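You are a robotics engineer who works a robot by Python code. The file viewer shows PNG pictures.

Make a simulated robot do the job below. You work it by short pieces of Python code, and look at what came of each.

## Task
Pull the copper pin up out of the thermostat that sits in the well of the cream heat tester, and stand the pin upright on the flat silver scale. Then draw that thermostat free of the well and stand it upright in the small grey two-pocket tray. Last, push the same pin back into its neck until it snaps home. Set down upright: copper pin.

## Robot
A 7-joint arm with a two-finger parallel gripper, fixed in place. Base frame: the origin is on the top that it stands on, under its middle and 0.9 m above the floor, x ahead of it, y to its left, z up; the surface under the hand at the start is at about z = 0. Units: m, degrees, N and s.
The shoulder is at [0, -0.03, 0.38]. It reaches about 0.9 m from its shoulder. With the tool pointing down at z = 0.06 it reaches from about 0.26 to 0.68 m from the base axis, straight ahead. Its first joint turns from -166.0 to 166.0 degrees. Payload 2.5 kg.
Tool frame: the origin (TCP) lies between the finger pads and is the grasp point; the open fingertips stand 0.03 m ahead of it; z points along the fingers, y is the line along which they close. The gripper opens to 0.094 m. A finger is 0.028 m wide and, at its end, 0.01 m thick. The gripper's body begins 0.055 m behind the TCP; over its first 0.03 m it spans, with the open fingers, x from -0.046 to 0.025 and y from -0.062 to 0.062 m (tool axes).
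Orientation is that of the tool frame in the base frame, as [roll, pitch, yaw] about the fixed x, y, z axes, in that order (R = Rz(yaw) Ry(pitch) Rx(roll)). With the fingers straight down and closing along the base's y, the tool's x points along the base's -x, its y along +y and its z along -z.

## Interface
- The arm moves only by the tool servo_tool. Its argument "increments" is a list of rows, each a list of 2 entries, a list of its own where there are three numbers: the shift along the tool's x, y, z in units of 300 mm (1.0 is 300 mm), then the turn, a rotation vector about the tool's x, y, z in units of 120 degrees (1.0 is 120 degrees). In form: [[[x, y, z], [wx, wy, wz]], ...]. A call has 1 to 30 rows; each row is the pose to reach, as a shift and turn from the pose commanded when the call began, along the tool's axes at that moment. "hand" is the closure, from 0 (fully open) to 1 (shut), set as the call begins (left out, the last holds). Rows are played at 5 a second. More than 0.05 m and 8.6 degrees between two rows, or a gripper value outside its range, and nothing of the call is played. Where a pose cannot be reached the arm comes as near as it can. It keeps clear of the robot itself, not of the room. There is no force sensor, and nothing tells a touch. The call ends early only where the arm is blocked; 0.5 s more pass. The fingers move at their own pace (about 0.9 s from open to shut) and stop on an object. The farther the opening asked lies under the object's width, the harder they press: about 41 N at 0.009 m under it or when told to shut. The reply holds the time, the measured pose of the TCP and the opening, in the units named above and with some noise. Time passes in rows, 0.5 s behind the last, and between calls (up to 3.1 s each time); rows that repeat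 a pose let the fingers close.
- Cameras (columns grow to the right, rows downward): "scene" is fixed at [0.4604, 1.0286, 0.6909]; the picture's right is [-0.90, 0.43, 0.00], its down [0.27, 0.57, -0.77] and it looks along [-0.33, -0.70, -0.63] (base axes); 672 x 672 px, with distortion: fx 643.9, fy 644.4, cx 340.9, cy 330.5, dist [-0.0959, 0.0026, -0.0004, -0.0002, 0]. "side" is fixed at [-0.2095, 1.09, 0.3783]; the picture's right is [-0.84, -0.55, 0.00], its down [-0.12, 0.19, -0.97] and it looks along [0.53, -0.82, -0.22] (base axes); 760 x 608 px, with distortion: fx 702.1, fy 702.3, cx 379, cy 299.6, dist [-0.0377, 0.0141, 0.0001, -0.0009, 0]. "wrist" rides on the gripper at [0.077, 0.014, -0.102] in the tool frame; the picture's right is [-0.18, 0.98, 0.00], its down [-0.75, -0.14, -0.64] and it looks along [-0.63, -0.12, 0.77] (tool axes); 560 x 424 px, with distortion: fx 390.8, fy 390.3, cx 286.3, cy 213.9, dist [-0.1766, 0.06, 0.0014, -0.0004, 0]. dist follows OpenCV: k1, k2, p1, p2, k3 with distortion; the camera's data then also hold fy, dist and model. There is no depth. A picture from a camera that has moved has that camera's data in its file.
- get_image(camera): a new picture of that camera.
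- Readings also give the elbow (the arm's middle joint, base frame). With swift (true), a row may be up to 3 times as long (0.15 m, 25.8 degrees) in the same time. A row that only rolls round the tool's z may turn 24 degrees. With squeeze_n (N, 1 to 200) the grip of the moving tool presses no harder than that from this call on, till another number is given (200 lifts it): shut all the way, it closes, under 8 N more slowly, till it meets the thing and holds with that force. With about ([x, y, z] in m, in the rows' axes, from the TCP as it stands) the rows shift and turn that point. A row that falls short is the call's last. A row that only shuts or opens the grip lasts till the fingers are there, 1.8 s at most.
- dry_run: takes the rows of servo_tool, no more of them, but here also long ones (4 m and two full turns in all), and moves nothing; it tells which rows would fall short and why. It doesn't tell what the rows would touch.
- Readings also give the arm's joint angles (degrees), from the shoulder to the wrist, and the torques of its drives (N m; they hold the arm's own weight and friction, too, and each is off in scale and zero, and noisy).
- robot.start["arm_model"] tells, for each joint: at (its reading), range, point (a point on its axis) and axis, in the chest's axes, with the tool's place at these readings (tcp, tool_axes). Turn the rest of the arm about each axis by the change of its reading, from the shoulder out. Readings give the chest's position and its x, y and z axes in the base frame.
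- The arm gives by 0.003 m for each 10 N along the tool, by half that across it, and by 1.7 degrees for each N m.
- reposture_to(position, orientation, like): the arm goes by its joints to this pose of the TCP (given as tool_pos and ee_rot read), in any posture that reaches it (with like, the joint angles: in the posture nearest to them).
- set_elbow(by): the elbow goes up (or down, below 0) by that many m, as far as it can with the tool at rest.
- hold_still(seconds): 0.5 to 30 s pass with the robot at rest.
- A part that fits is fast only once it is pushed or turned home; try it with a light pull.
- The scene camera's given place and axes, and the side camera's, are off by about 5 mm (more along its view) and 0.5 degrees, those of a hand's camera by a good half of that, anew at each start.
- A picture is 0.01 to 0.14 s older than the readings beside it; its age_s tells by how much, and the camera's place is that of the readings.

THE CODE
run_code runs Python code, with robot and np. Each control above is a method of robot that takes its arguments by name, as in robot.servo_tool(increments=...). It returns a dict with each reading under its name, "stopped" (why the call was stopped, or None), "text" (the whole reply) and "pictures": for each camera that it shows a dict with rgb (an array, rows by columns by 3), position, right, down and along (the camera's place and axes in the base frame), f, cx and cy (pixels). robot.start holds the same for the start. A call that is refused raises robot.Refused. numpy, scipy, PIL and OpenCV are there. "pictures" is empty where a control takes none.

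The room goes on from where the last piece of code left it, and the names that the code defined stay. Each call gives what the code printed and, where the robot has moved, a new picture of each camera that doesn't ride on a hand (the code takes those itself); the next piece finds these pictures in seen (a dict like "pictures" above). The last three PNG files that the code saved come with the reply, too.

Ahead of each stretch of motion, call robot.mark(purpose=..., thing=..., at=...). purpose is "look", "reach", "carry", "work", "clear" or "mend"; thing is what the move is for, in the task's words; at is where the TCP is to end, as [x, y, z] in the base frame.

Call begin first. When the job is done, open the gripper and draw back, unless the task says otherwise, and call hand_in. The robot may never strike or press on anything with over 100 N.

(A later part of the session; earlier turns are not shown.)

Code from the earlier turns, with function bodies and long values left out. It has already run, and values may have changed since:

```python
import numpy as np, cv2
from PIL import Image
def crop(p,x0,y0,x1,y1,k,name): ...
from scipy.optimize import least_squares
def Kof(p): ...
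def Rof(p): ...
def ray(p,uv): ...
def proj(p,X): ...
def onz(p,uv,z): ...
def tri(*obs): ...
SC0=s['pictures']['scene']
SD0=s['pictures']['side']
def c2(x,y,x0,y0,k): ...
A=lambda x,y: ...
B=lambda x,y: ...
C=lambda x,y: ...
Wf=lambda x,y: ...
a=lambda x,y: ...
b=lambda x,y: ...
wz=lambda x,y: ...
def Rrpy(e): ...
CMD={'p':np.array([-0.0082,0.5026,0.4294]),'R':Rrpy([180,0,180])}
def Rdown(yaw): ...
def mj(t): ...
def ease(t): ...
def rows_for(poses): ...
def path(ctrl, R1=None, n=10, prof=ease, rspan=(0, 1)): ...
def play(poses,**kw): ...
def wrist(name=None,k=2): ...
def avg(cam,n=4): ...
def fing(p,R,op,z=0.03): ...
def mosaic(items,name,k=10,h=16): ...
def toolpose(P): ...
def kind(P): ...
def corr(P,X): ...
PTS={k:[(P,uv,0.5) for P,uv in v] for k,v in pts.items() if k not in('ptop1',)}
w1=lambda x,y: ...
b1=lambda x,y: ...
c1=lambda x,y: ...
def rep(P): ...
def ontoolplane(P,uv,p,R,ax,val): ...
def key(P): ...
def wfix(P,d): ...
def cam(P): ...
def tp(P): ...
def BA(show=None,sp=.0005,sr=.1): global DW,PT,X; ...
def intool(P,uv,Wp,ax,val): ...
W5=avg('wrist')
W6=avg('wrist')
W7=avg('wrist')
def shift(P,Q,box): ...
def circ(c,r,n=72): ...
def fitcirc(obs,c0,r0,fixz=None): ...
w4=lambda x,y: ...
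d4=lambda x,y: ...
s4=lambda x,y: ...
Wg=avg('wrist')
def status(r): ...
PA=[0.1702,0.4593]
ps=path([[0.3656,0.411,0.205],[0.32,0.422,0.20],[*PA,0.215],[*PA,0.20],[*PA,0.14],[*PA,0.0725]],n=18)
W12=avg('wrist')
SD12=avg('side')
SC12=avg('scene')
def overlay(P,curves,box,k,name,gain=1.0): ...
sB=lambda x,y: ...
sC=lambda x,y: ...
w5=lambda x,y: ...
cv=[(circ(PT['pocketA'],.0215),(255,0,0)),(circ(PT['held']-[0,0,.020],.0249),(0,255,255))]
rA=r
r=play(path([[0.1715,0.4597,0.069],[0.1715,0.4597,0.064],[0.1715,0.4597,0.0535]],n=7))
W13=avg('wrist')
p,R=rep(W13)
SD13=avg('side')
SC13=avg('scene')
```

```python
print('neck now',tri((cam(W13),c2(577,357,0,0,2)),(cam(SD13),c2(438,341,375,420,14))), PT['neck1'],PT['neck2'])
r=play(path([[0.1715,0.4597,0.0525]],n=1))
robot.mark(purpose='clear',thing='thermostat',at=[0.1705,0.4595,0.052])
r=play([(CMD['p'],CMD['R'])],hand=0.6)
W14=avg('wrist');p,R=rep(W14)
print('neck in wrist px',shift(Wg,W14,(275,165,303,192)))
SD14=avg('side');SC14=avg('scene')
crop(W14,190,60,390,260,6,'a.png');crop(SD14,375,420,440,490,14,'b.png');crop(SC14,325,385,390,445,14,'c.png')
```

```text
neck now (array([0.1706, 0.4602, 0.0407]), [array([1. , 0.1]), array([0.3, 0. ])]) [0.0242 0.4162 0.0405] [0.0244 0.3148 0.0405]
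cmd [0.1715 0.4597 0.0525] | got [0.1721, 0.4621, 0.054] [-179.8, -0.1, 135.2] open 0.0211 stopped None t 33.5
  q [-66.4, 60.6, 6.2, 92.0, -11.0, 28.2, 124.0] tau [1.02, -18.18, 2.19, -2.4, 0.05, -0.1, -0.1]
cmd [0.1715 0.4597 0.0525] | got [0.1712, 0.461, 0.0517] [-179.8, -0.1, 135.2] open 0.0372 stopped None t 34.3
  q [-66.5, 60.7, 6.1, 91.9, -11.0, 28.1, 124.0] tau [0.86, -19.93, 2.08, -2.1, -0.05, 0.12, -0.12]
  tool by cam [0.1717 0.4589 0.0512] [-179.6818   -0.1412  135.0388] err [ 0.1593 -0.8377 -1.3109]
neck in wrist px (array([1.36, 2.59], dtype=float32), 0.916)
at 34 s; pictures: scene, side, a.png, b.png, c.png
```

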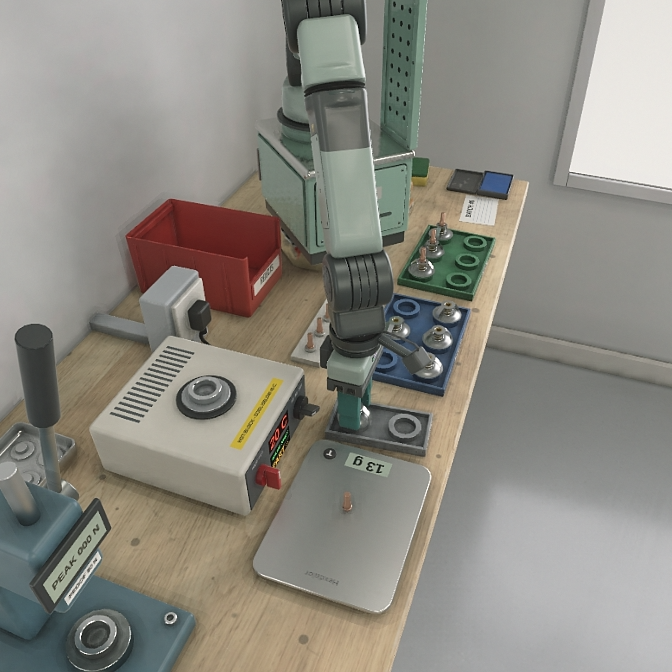

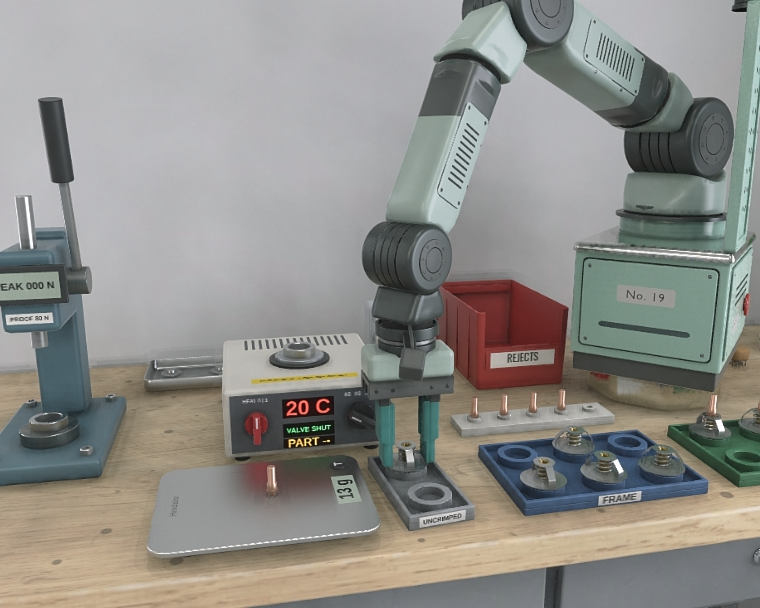

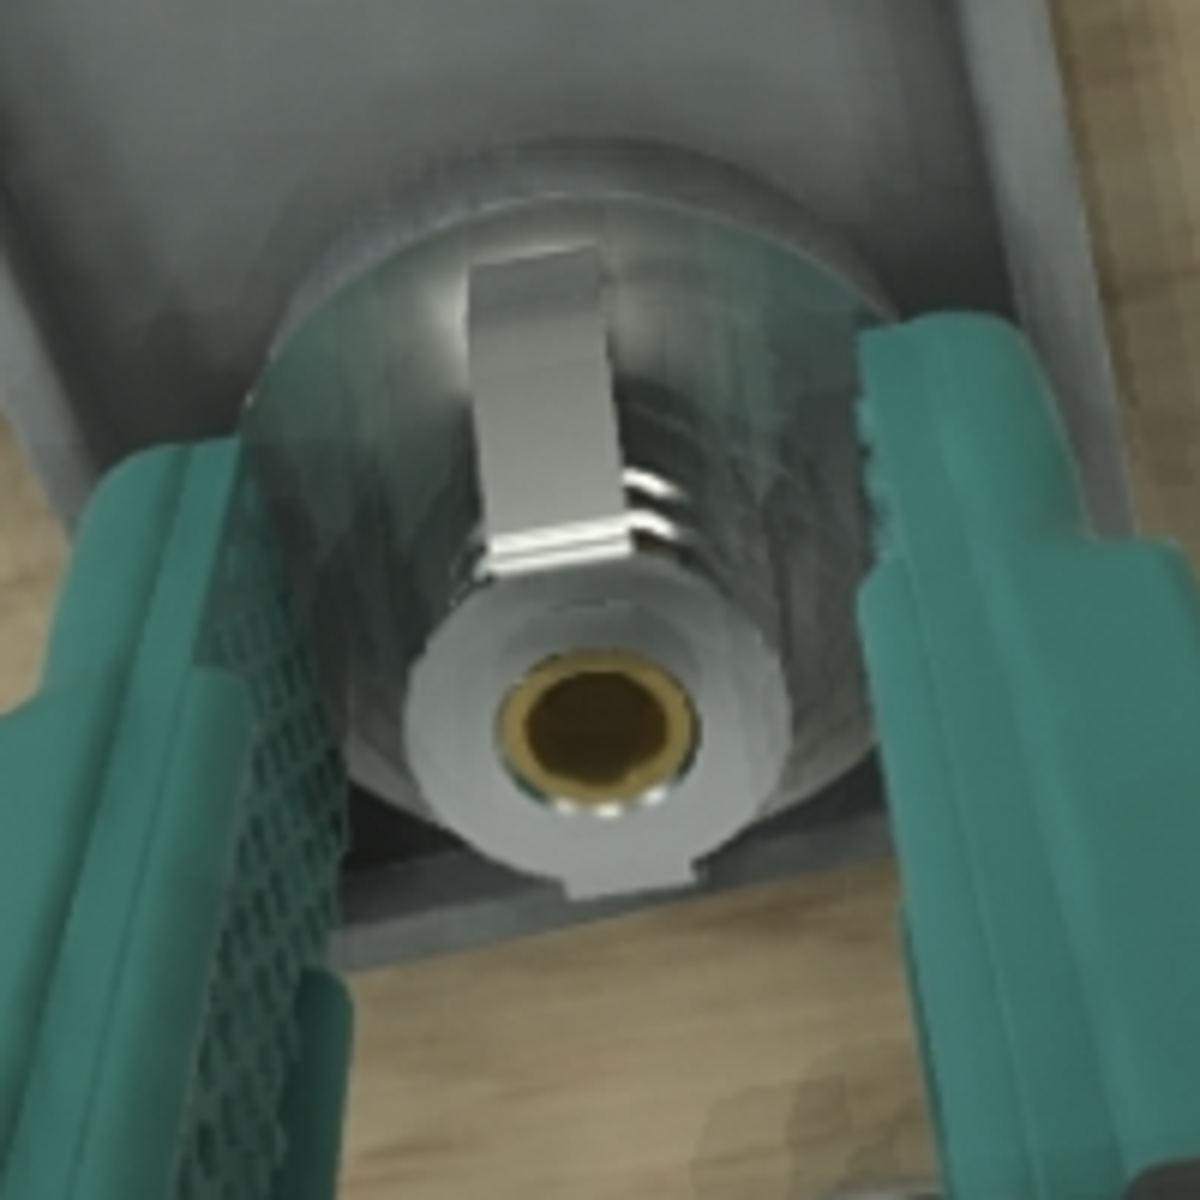

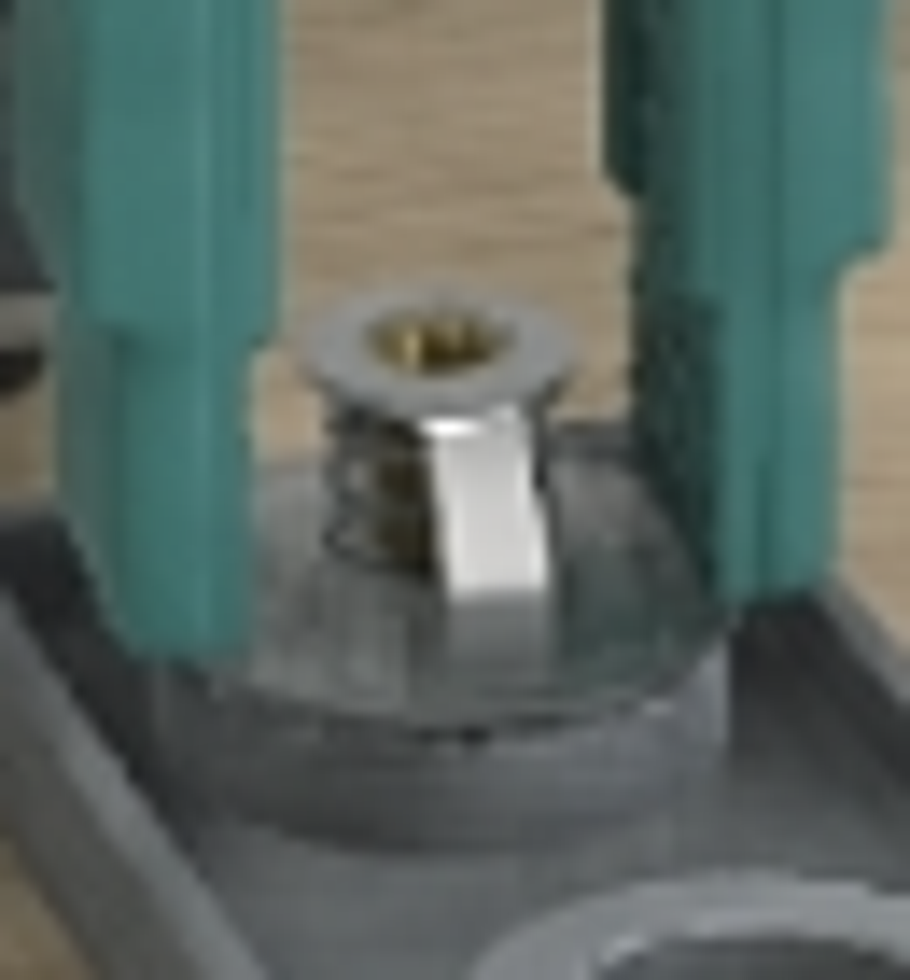

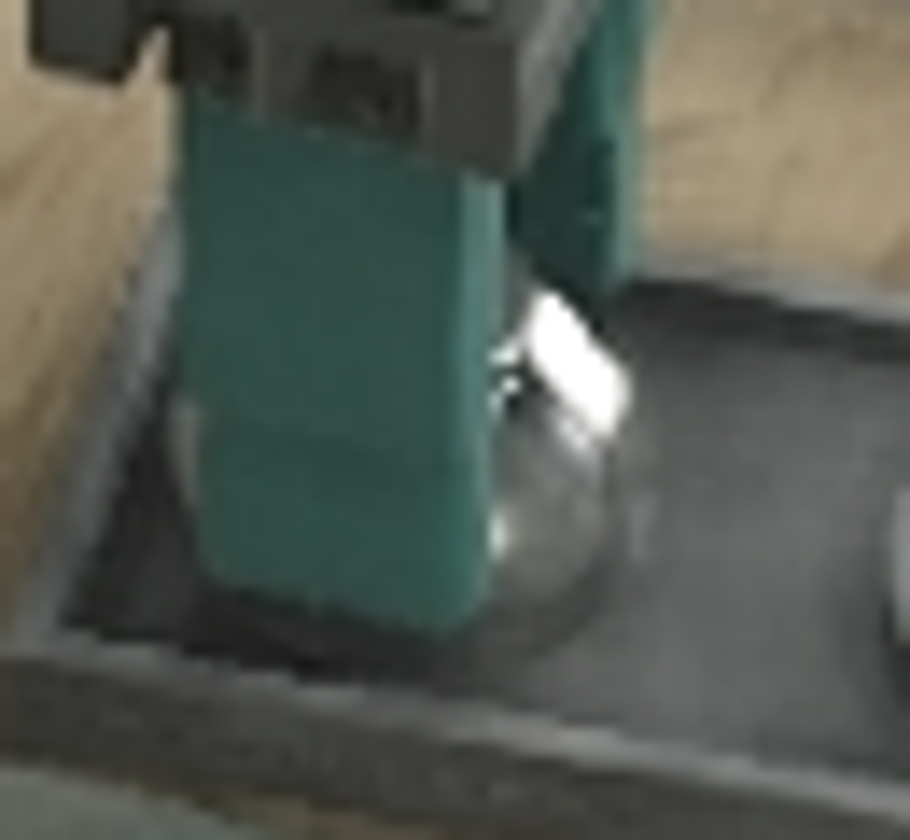

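```python
P0=CMD['p'].copy();T=[0.25,0.60]
ps=path([[*P0[:2],0.105],[*P0[:2],0.125],[*P0[:2],0.13],[*T,0.13],[*T,0.125],[*T,0.115],[*T,0.0650]],n=14)
for q,_ in ps: print(q,round(np.linalg.norm(q[:2]-P0[:2]),4),round(np.linalg.norm(q[:2]-T),4))
robot.mark(purpose='reach',thing='copper pin',at=[0.25,0.60,0.0635])
r=play(ps)
W15=avg('wrist');p,R=rep(W15)
SD15=avg('side');SC15=avg('scene')
print('pin in wrist vs release',shift(W7,W15,(270,125,308,195)))
crop(W15,190,60,390,260,6,'a.png');crop(SD15,230,440,370,530,8,'b.png');crop(SC15,325,385,390,445,14,'c.png')
```

```text
[0.1715 0.4597 0.0557] 0.0 0.1608
[0.1715 0.4597 0.0652] 0.0 0.1608
[0.1716 0.46   0.0805] 0.0003 0.1605
[0.1734 0.4631 0.1003] 0.0039 0.1568
[0.182  0.4785 0.1162] 0.0215 0.1392
[0.1948 0.5014 0.1227] 0.0478 0.113
[0.2087 0.5262 0.125 ] 0.0762 0.0845
[0.2227 0.5511 0.1247] 0.1048 0.056
[0.2358 0.5746 0.1215] 0.1317 0.0291
[0.2465 0.5937 0.1117] 0.1535 0.0072
[0.2498 0.5996 0.093 ] 0.1603 0.0005
[0.25   0.6    0.0777] 0.1608 0.0
[0.25   0.6    0.0682] 0.1608 0.0
[0.25  0.6   0.065] 0.1608 0.0
cmd [0.25  0.6   0.065] | got [0.2489, 0.6011, 0.0628] [-179.8, -0.1, 135.2] open 0.0372 stopped None t 37.5
  q [-66.4, 86.5, 8.5, 27.7, -9.1, 66.3, 115.5] tau [1.21, -26.2, 1.62, -4.66, 0.02, 0.14, -0.15]
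  tool by cam [0.249  0.5994 0.0612] [-179.7329   -0.2046  135.1367] err [-1.0465 -0.619  -3.8088]
pin in wrist vs release (array([0.28, 1.48], dtype=float32), 0.77)
at 37 s; pictures: scene, side, a.png, b.png, c.png
```

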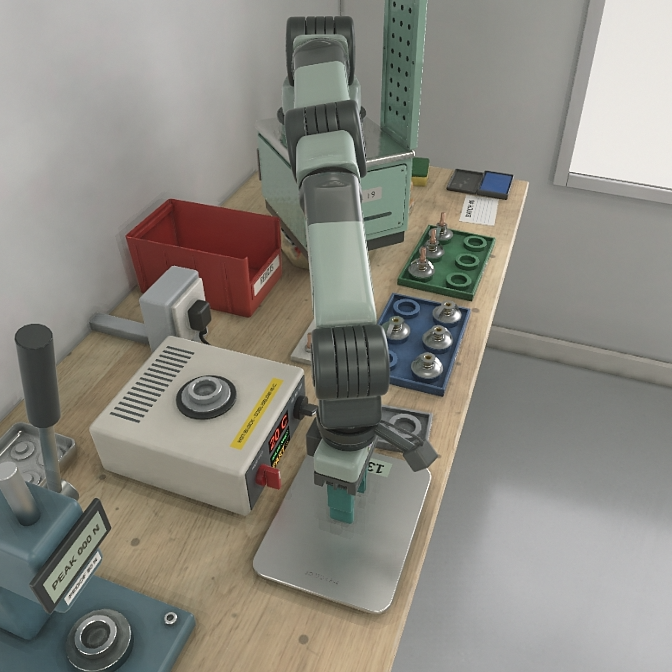

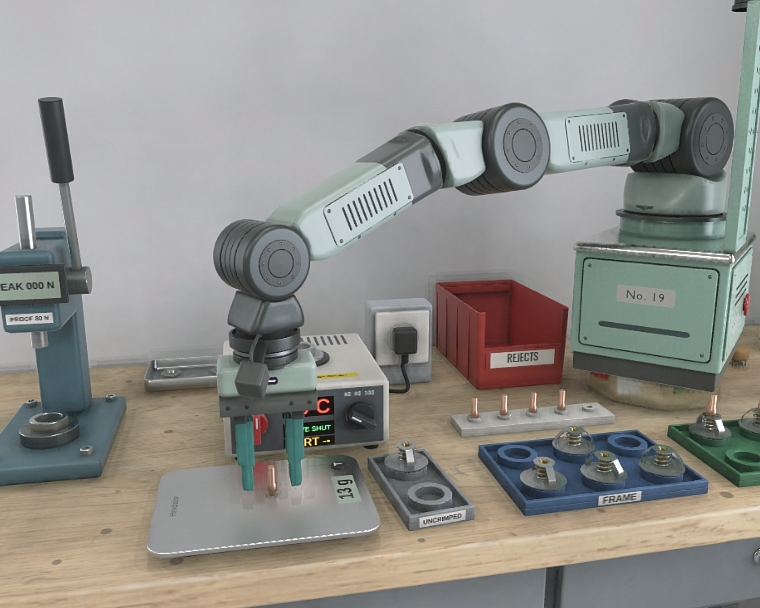

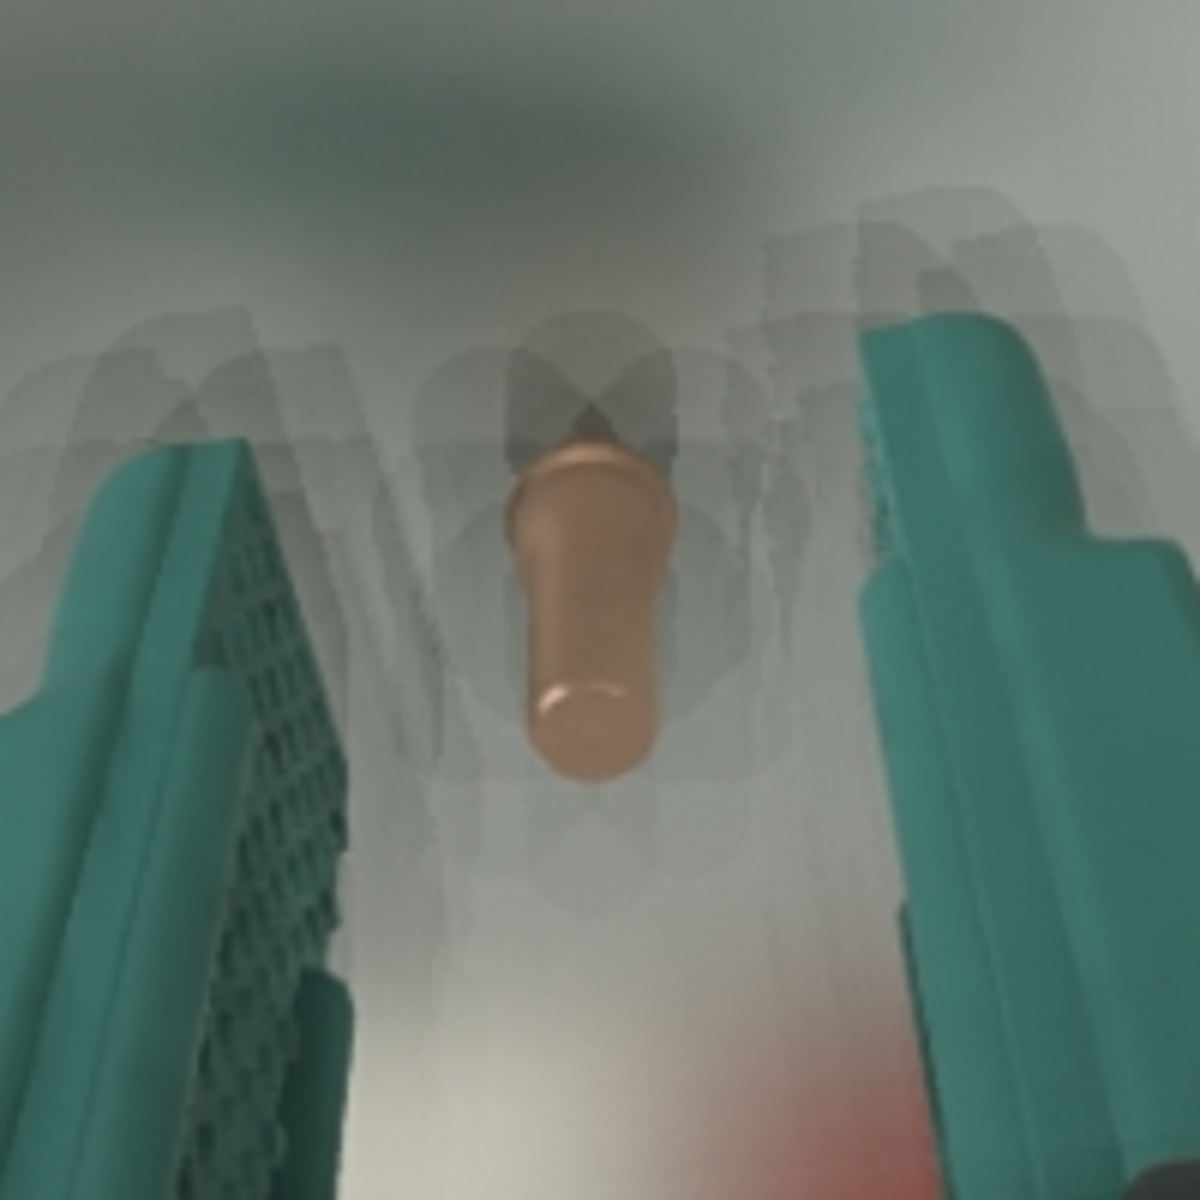

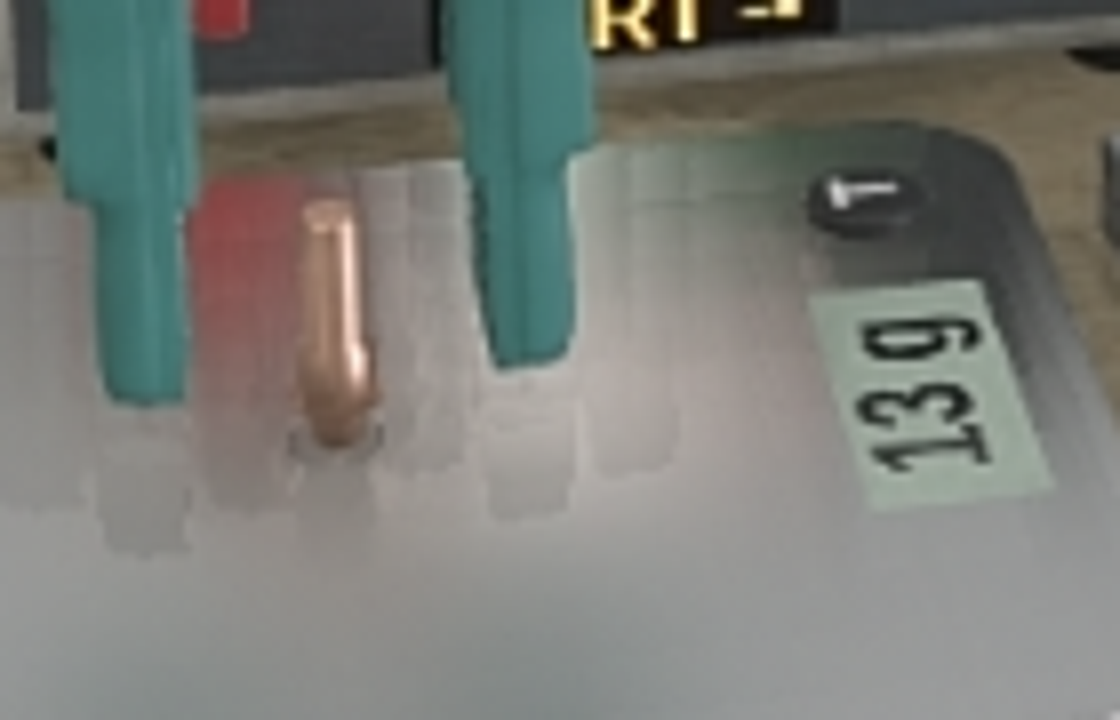

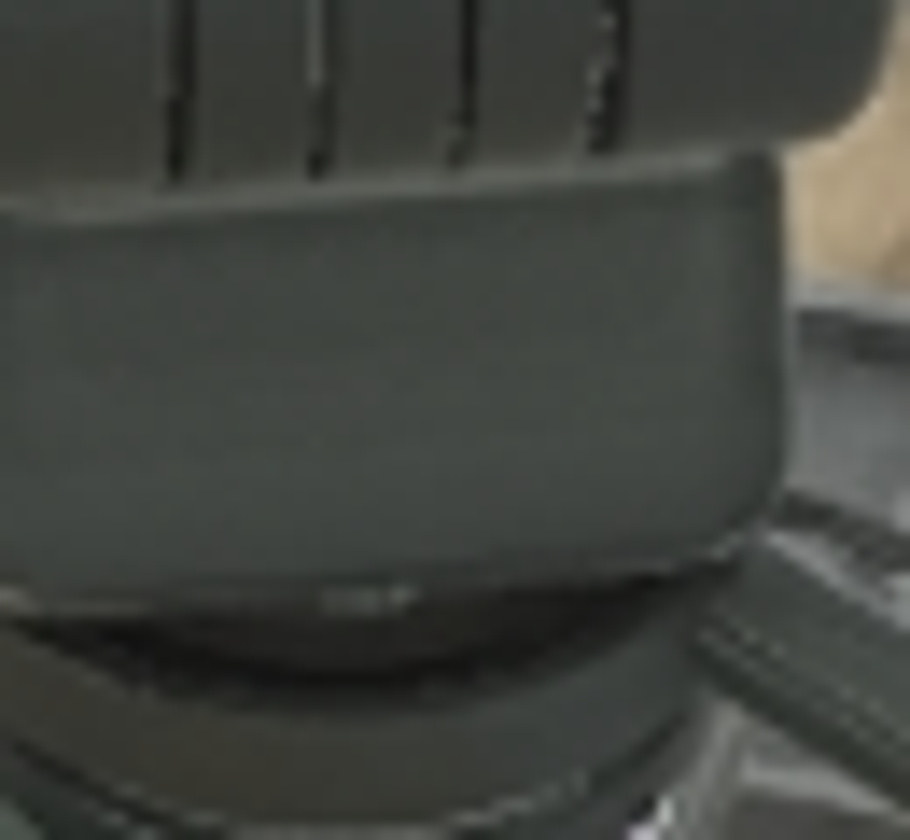

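```python
r=play([(CMD['p'],CMD['R'])],hand=1.0)
W16=avg('wrist');SD16=avg('side')
print('pin vs first grip',shift(W6,W16,(272,128,296,178)))
Image.fromarray(np.hstack([np.array(Image.fromarray(P['rgb'][110:200,255:315]).resize((600,900),Image.BICUBIC)) for P in (W6,W16)])).save('a.png')
crop(SD16,230,440,370,530,8,'b.png')
def wtool(uv,z):
    P=corr(W14,X);p,R=toolpose(W14);o,d=ray(P,uv);o=R.inv().apply(o-p);d=R.inv().apply(d);return o+d*(z-o[2])/d[2]
def tproj(Xt):
    P=corr(W14,X);p,R=toolpose(W14);return proj(P,p+R.apply(Xt))
print('pin top',wtool(c2(593,731,190,60,6),0.0138),'collar',wtool(c2(592,520,190,60,6),0.039))
print('neck at release',wtool(c2(599,729,190,60,6),0.0112))
print(tri((cam(W14),c2(599,729,190,60,6)),(cam(SD14),c2(440,346,375,420,14))))
```

```text
cmd [0.25  0.6   0.065] | got [0.2496, 0.6017, 0.0623] [-179.8, -0.1, 135.2] open 0.0067 stopped None t 38.2
  q [-66.5, 87.1, 8.5, 26.4, -9.0, 67.0, 115.3] tau [1.32, -25.46, 2.24, -4.91, 0.02, 0.23, -0.12]
pin vs first grip (array([0.03, 1.5 ], dtype=float32), 0.948)
pin top [-0.0017  0.0001  0.0138] collar [-0.0017  0.0001  0.039 ]
neck at release [0.0002 0.0008 0.0112]
(array([0.1718, 0.4592, 0.0397]), [array([-1. , -0.1]), array([-0.3, -0. ])])
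at 38 s; pictures: scene, side, a.png, b.png
```

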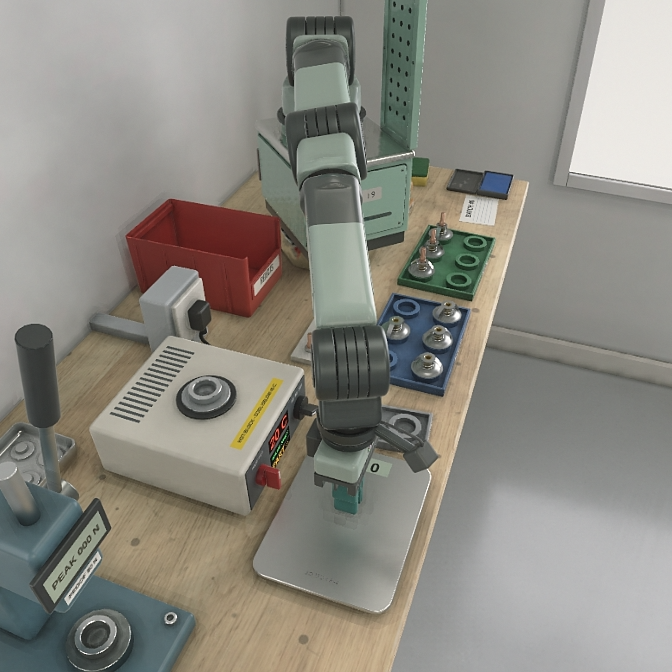

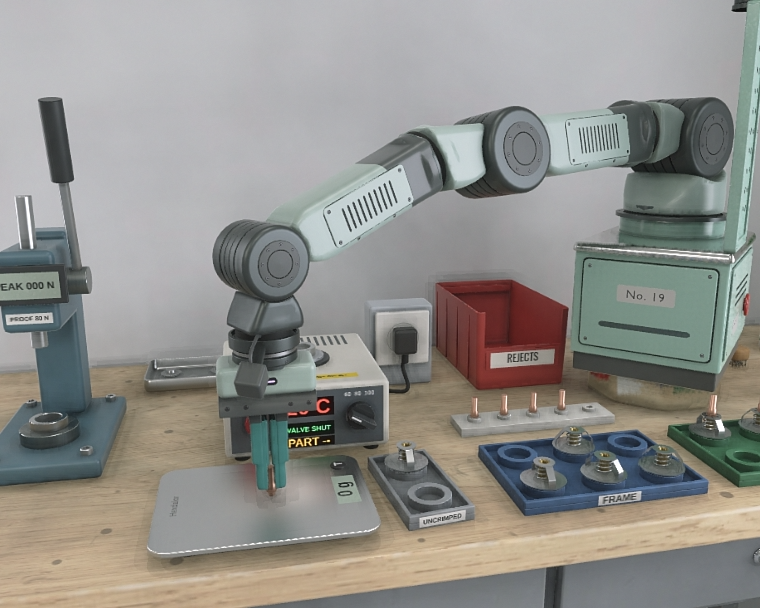

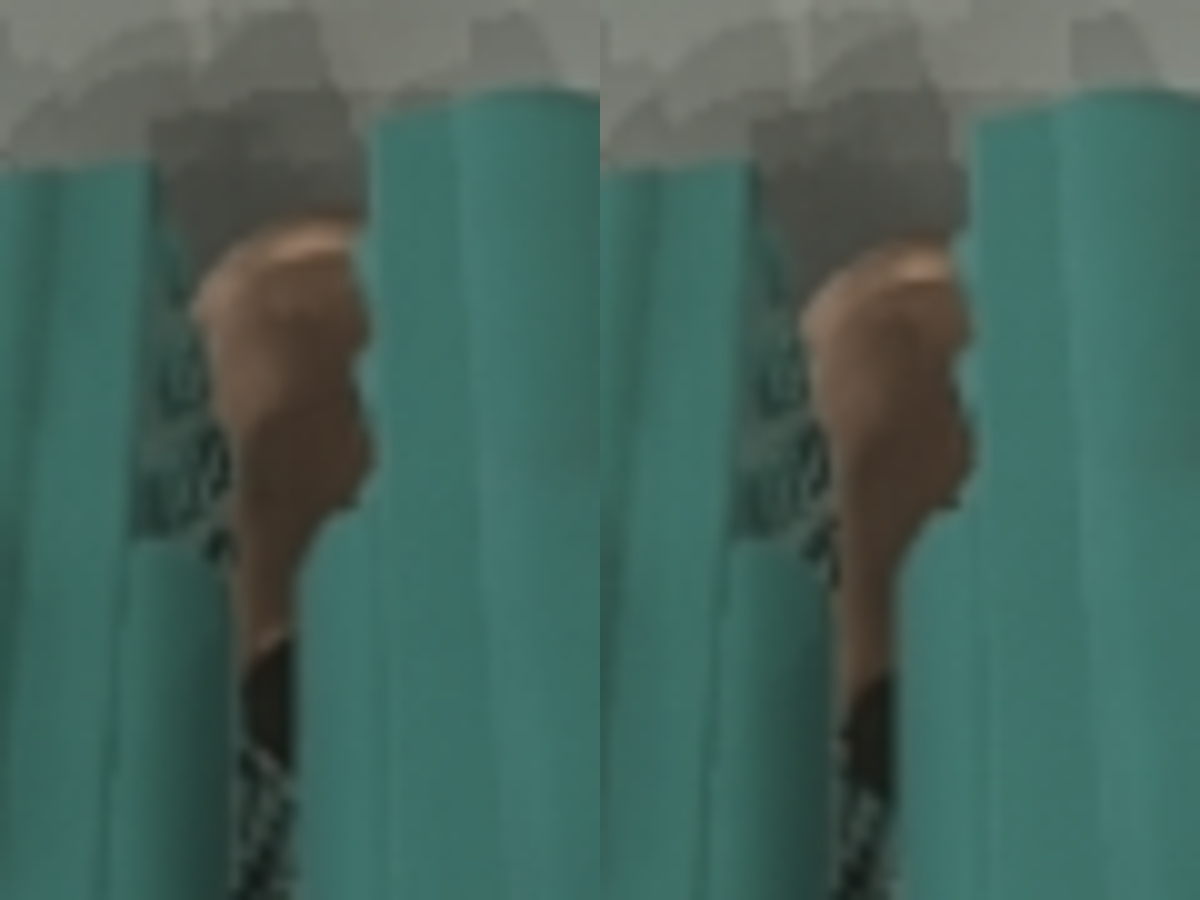

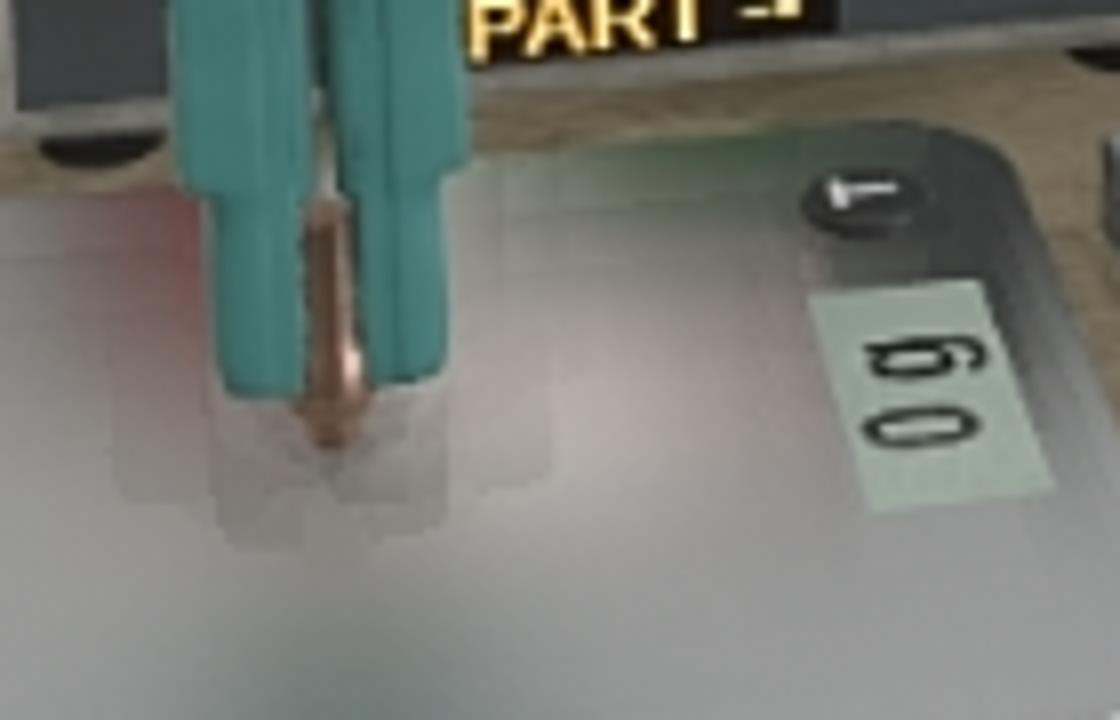

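```python
P0=CMD['p'].copy();T=[0.1706,0.4613]
ps=path([[*P0[:2],0.11],[*P0[:2],0.125],[*T,0.135],[*T,0.125],[*T,0.115],[*T,0.0935]],n=13)
robot.mark(purpose='carry',thing='copper pin',at=[0.1705,0.461,0.092])
r=play(ps);rB=r
W17=avg('wrist');p,R=rep(W17)
SD17=avg('side');SC17=avg('scene')
print('pin in grip',shift(W16,W17,(276,136,290,178)))
crop(W17,215,50,365,200,8,'a.png');crop(SD17,375,405,440,480,14,'b.png');crop(SC17,325,375,390,440,14,'c.png')
```

```text
cmd [0.1706 0.4613 0.0935] | got [0.1713, 0.462, 0.0928] [-179.7, -0.1, 135.2] open 0.0067 stopped None t 41.1
  q [-65.9, 55.8, 7.1, 93.4, -10.9, 31.7, 124.0] tau [1.71, -21.07, 2.27, -2.6, -0.01, 0.13, -0.09]
  tool by cam [0.1709 0.4614 0.0921] [-179.6425   -0.1649  135.1755] err [ 0.3345  0.1482 -1.4328]
pin in grip (array([ 0.02, -0.04], dtype=float32), 0.933)
at 41 s; pictures: scene, side, a.png, b.png, c.png
```

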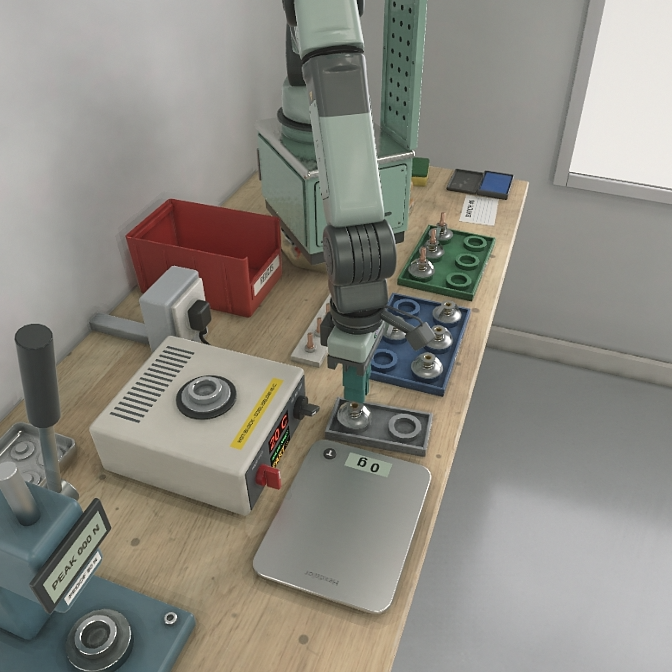

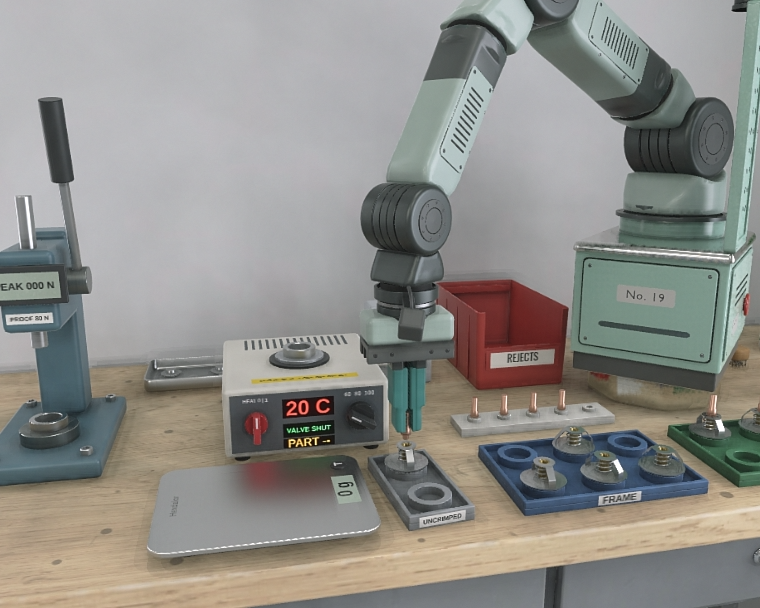

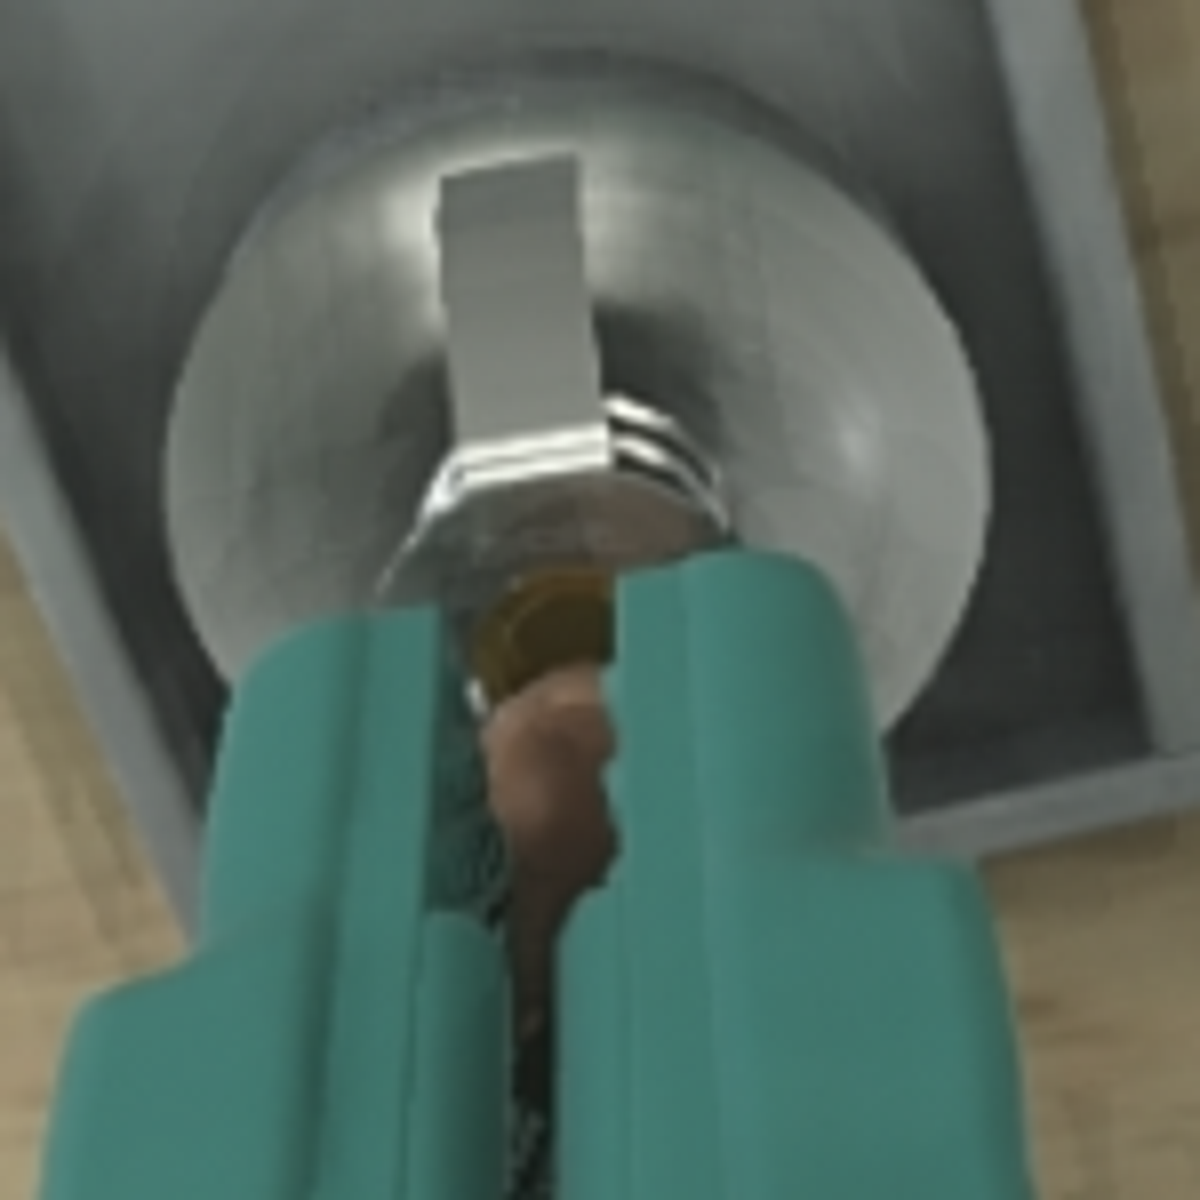

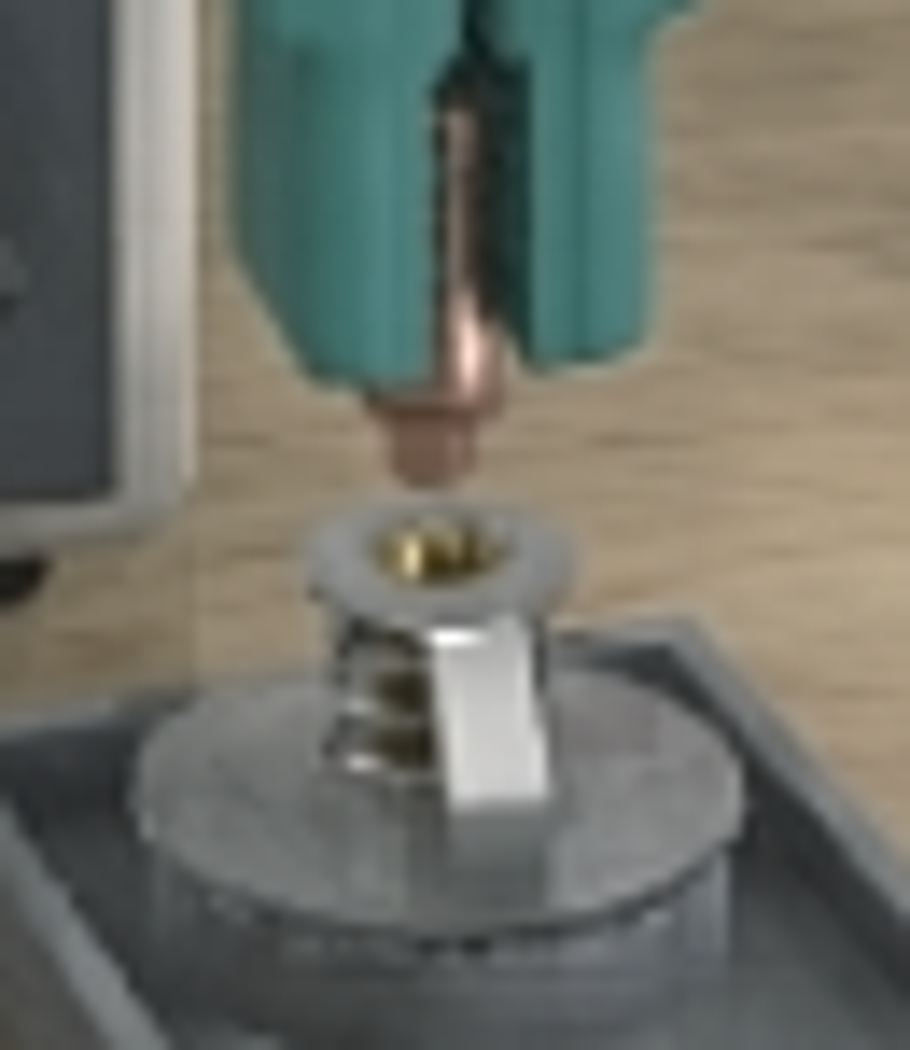

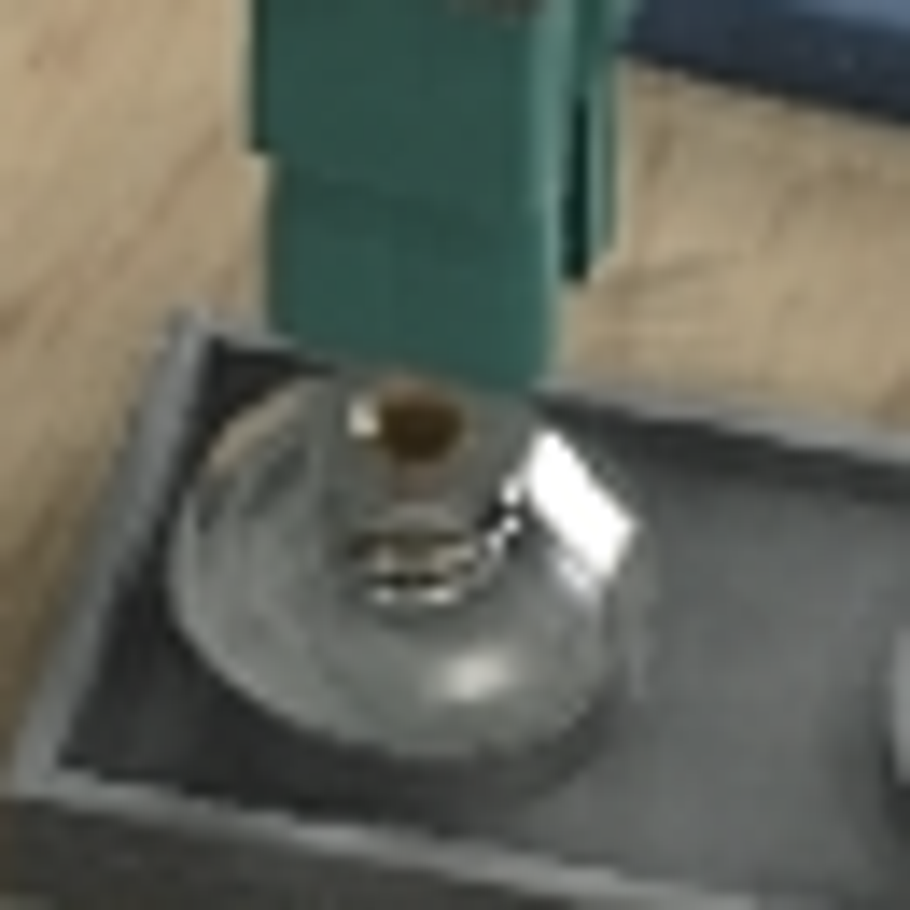

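```python
def fit_t(uvs,z=None,r=None,x0=(0,0,0.07,0.0245)):
    def res(x):
        zz=x[2] if z is None else z; rr=x[3] if r is None else r
        return np.array([np.linalg.norm(wtool(uv,zz)[:2]-x[:2])-rr for uv in uvs])*1000
    so=least_squares(res,np.array(x0,float),x_scale=.001); return so.x,so.fun.round(2)
z17=lambda x,y:c2(x,y,215,50,8)
fl=[z17(*u) for u in [(165,490),(180,400),(222,300),(185,615),(226,700),(990,490),(978,400),(945,305),(900,245),(970,610),(888,735)]]
print('flange',fit_t(fl,r=0.0247))
z15=lambda x,y:c2(x,y,190,60,6)
print('collar open',fit_t([z15(*u) for u in [(505,520),(678,520),(592,441),(530,463),(654,463),(513,555),(671,555)]],z=0.039,x0=(0,0,.039,.0058)))
print('brass W14',fit_t([z15(*u) for u in [(502,729),(696,729),(599,648),(599,808),(530,672),(668,672)]],z=0.0112,x0=(0,0,.039,.0058)))
# gap from the side picture
n3=tri((cam(SC17),c2(421,424,325,375,14)),(cam(SD17),c2(438,556,375,405,14)));print('neck',n3)
o,d=ray(cam(SD17),c2(432,476,375,405,14)); t=((n3[0]-o)[:2]@d[:2])/(d[:2]@d[:2]); print('foot',o+t*d)
o,d=ray(cam(SD17),c2(433,398,375,405,14)); t=((n3[0]-o)[:2]@d[:2])/(d[:2]@d[:2]); print('collar',o+t*d)
for zn in (0.051,0.052,0.053): print(zn,'brass',fit_t([z17(*u) for u in [(472,665),(480,620),(510,585),(570,568),(610,573)]],z=zn,r=0.0056,x0=(0,0,.05,.0056))[0],'flange',fit_t(fl,z=zn+.020)[0])
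print('collar',fit_t([z17(*u) for u in [(481,745),(495,708),(530,682),(580,662)]],z=0.0385,r=0.0058,x0=(-.002,0,.039,.0058)))
```

```text
flange (array([-0.0015, -0.0004,  0.0695,  0.0245]), array([-0.11, -0.28, -0.14,  0.1 ,  0.41, -0.14, -0.14,  0.27,  0.26,
       -0.03, -0.21]))
collar open (array([-0.0017,  0.0001,  0.039 ,  0.0061]), array([-0.11, -0.15,  0.04,  0.03,  0.03,  0.07,  0.11]))
brass W14 (array([0.0002, 0.0007, 0.039 , 0.0058]), array([-0.04, -0.02,  0.04,  0.03,  0.  , -0.01]))
neck (array([0.171 , 0.4599, 0.0402]), [array([-0. ,  0.1]), array([ 0.1, -0.1])])
foot [0.1716 0.4602 0.0471]
collar [0.1715 0.4602 0.0539]
0.051 brass [-0.0013 -0.0006  0.05    0.0056] flange [-0.0022 -0.0005  0.0667  0.0249]
0.052 brass [-0.0018 -0.0008  0.05    0.0056] flange [-0.0027 -0.0006  0.07    0.0251]
0.053 brass [-0.0022 -0.0009  0.05    0.0056] flange [-0.0032 -0.0007  0.07    0.0252]
collar (array([-0.0008,  0.0004,  0.039 ,  0.0058]), array([-0.01,  0.09, -0.14,  0.07]))
at 41 s; pictures: none, as the robot has not moved
```

```python
robot.mark(purpose='work',thing='copper pin',at=[0.1706,0.4605,0.082])
r=play(path([[0.1706,0.4605,0.0915],[0.1706,0.4605,0.089],[0.1706,0.4605,0.0835]],n=6))
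def look(tag):
    Wn=avg('wrist');Sn=avg('side')
    print('pin in grip',shift(W16,Wn,(277,140,289,178)),'dtau',np.array(r['joint torques'])-rB['joint torques'])
    M=np.float32([[1,0,0],[0,1,8]])
    g=lambda p:cv2.cvtColor(p['rgb'][290:400,355:460],cv2.COLOR_RGB2GRAY).astype(np.float32)
    mask=np.zeros((110,105),np.uint8);mask[35:75,15:90]=1
    tpl=cv2.cvtColor(SD17['rgb'][322:360,372:445],cv2.COLOR_RGB2GRAY).astype(np.float32);im=cv2.cvtColor(Sn['rgb'],cv2.COLOR_RGB2GRAY).astype(np.float32)
    _,_,_,loc=cv2.minMaxLoc(cv2.matchTemplate(im[280:420,350:470],tpl,cv2.TM_CCOEFF_NORMED))
    M=np.float32([[1,0,loc[0]+350],[0,1,loc[1]+280]]);cc,M=cv2.findTransformECC(tpl,im,M,cv2.MOTION_TRANSLATION,(3,100,1e-6),None,3)
    d=M[:,2]-[372,322];ref=proj(cam(SD17),[[.153,.478,.16],[.153,.478,.15]]);print('hand moved px',d,'down mm',d[1]/(ref[1,1]-ref[0,1])*10,'cmd down',(0.0935-CMD['p'][2])*1000)
    crop(Wn,215,50,365,200,7,'a.png');crop(Sn,375,405,440,480,14,'b.png')
    return Wn,Sn
W18,SD18=look('')
```

```text
cmd [0.1706 0.4605 0.0835] | got [0.17, 0.4614, 0.083] [-179.8, -0.1, 135.2] open 0.0067 stopped None t 42.7
  q [-66.0, 56.9, 6.9, 93.3, -10.9, 30.7, 124.0] tau [1.04, -20.45, 2.07, -2.03, 0.01, 0.11, -0.02]
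pin in grip (array([-0.13, -0.17], dtype=float32), 0.89) dtau [-0.67  0.62 -0.2   0.57  0.02 -0.02  0.07]
hand moved px [0.4888 9.0768] down mm 10.088688427705563 cmd down 9.999999999999995
at 43 s; pictures: scene, side, a.png, b.png
```

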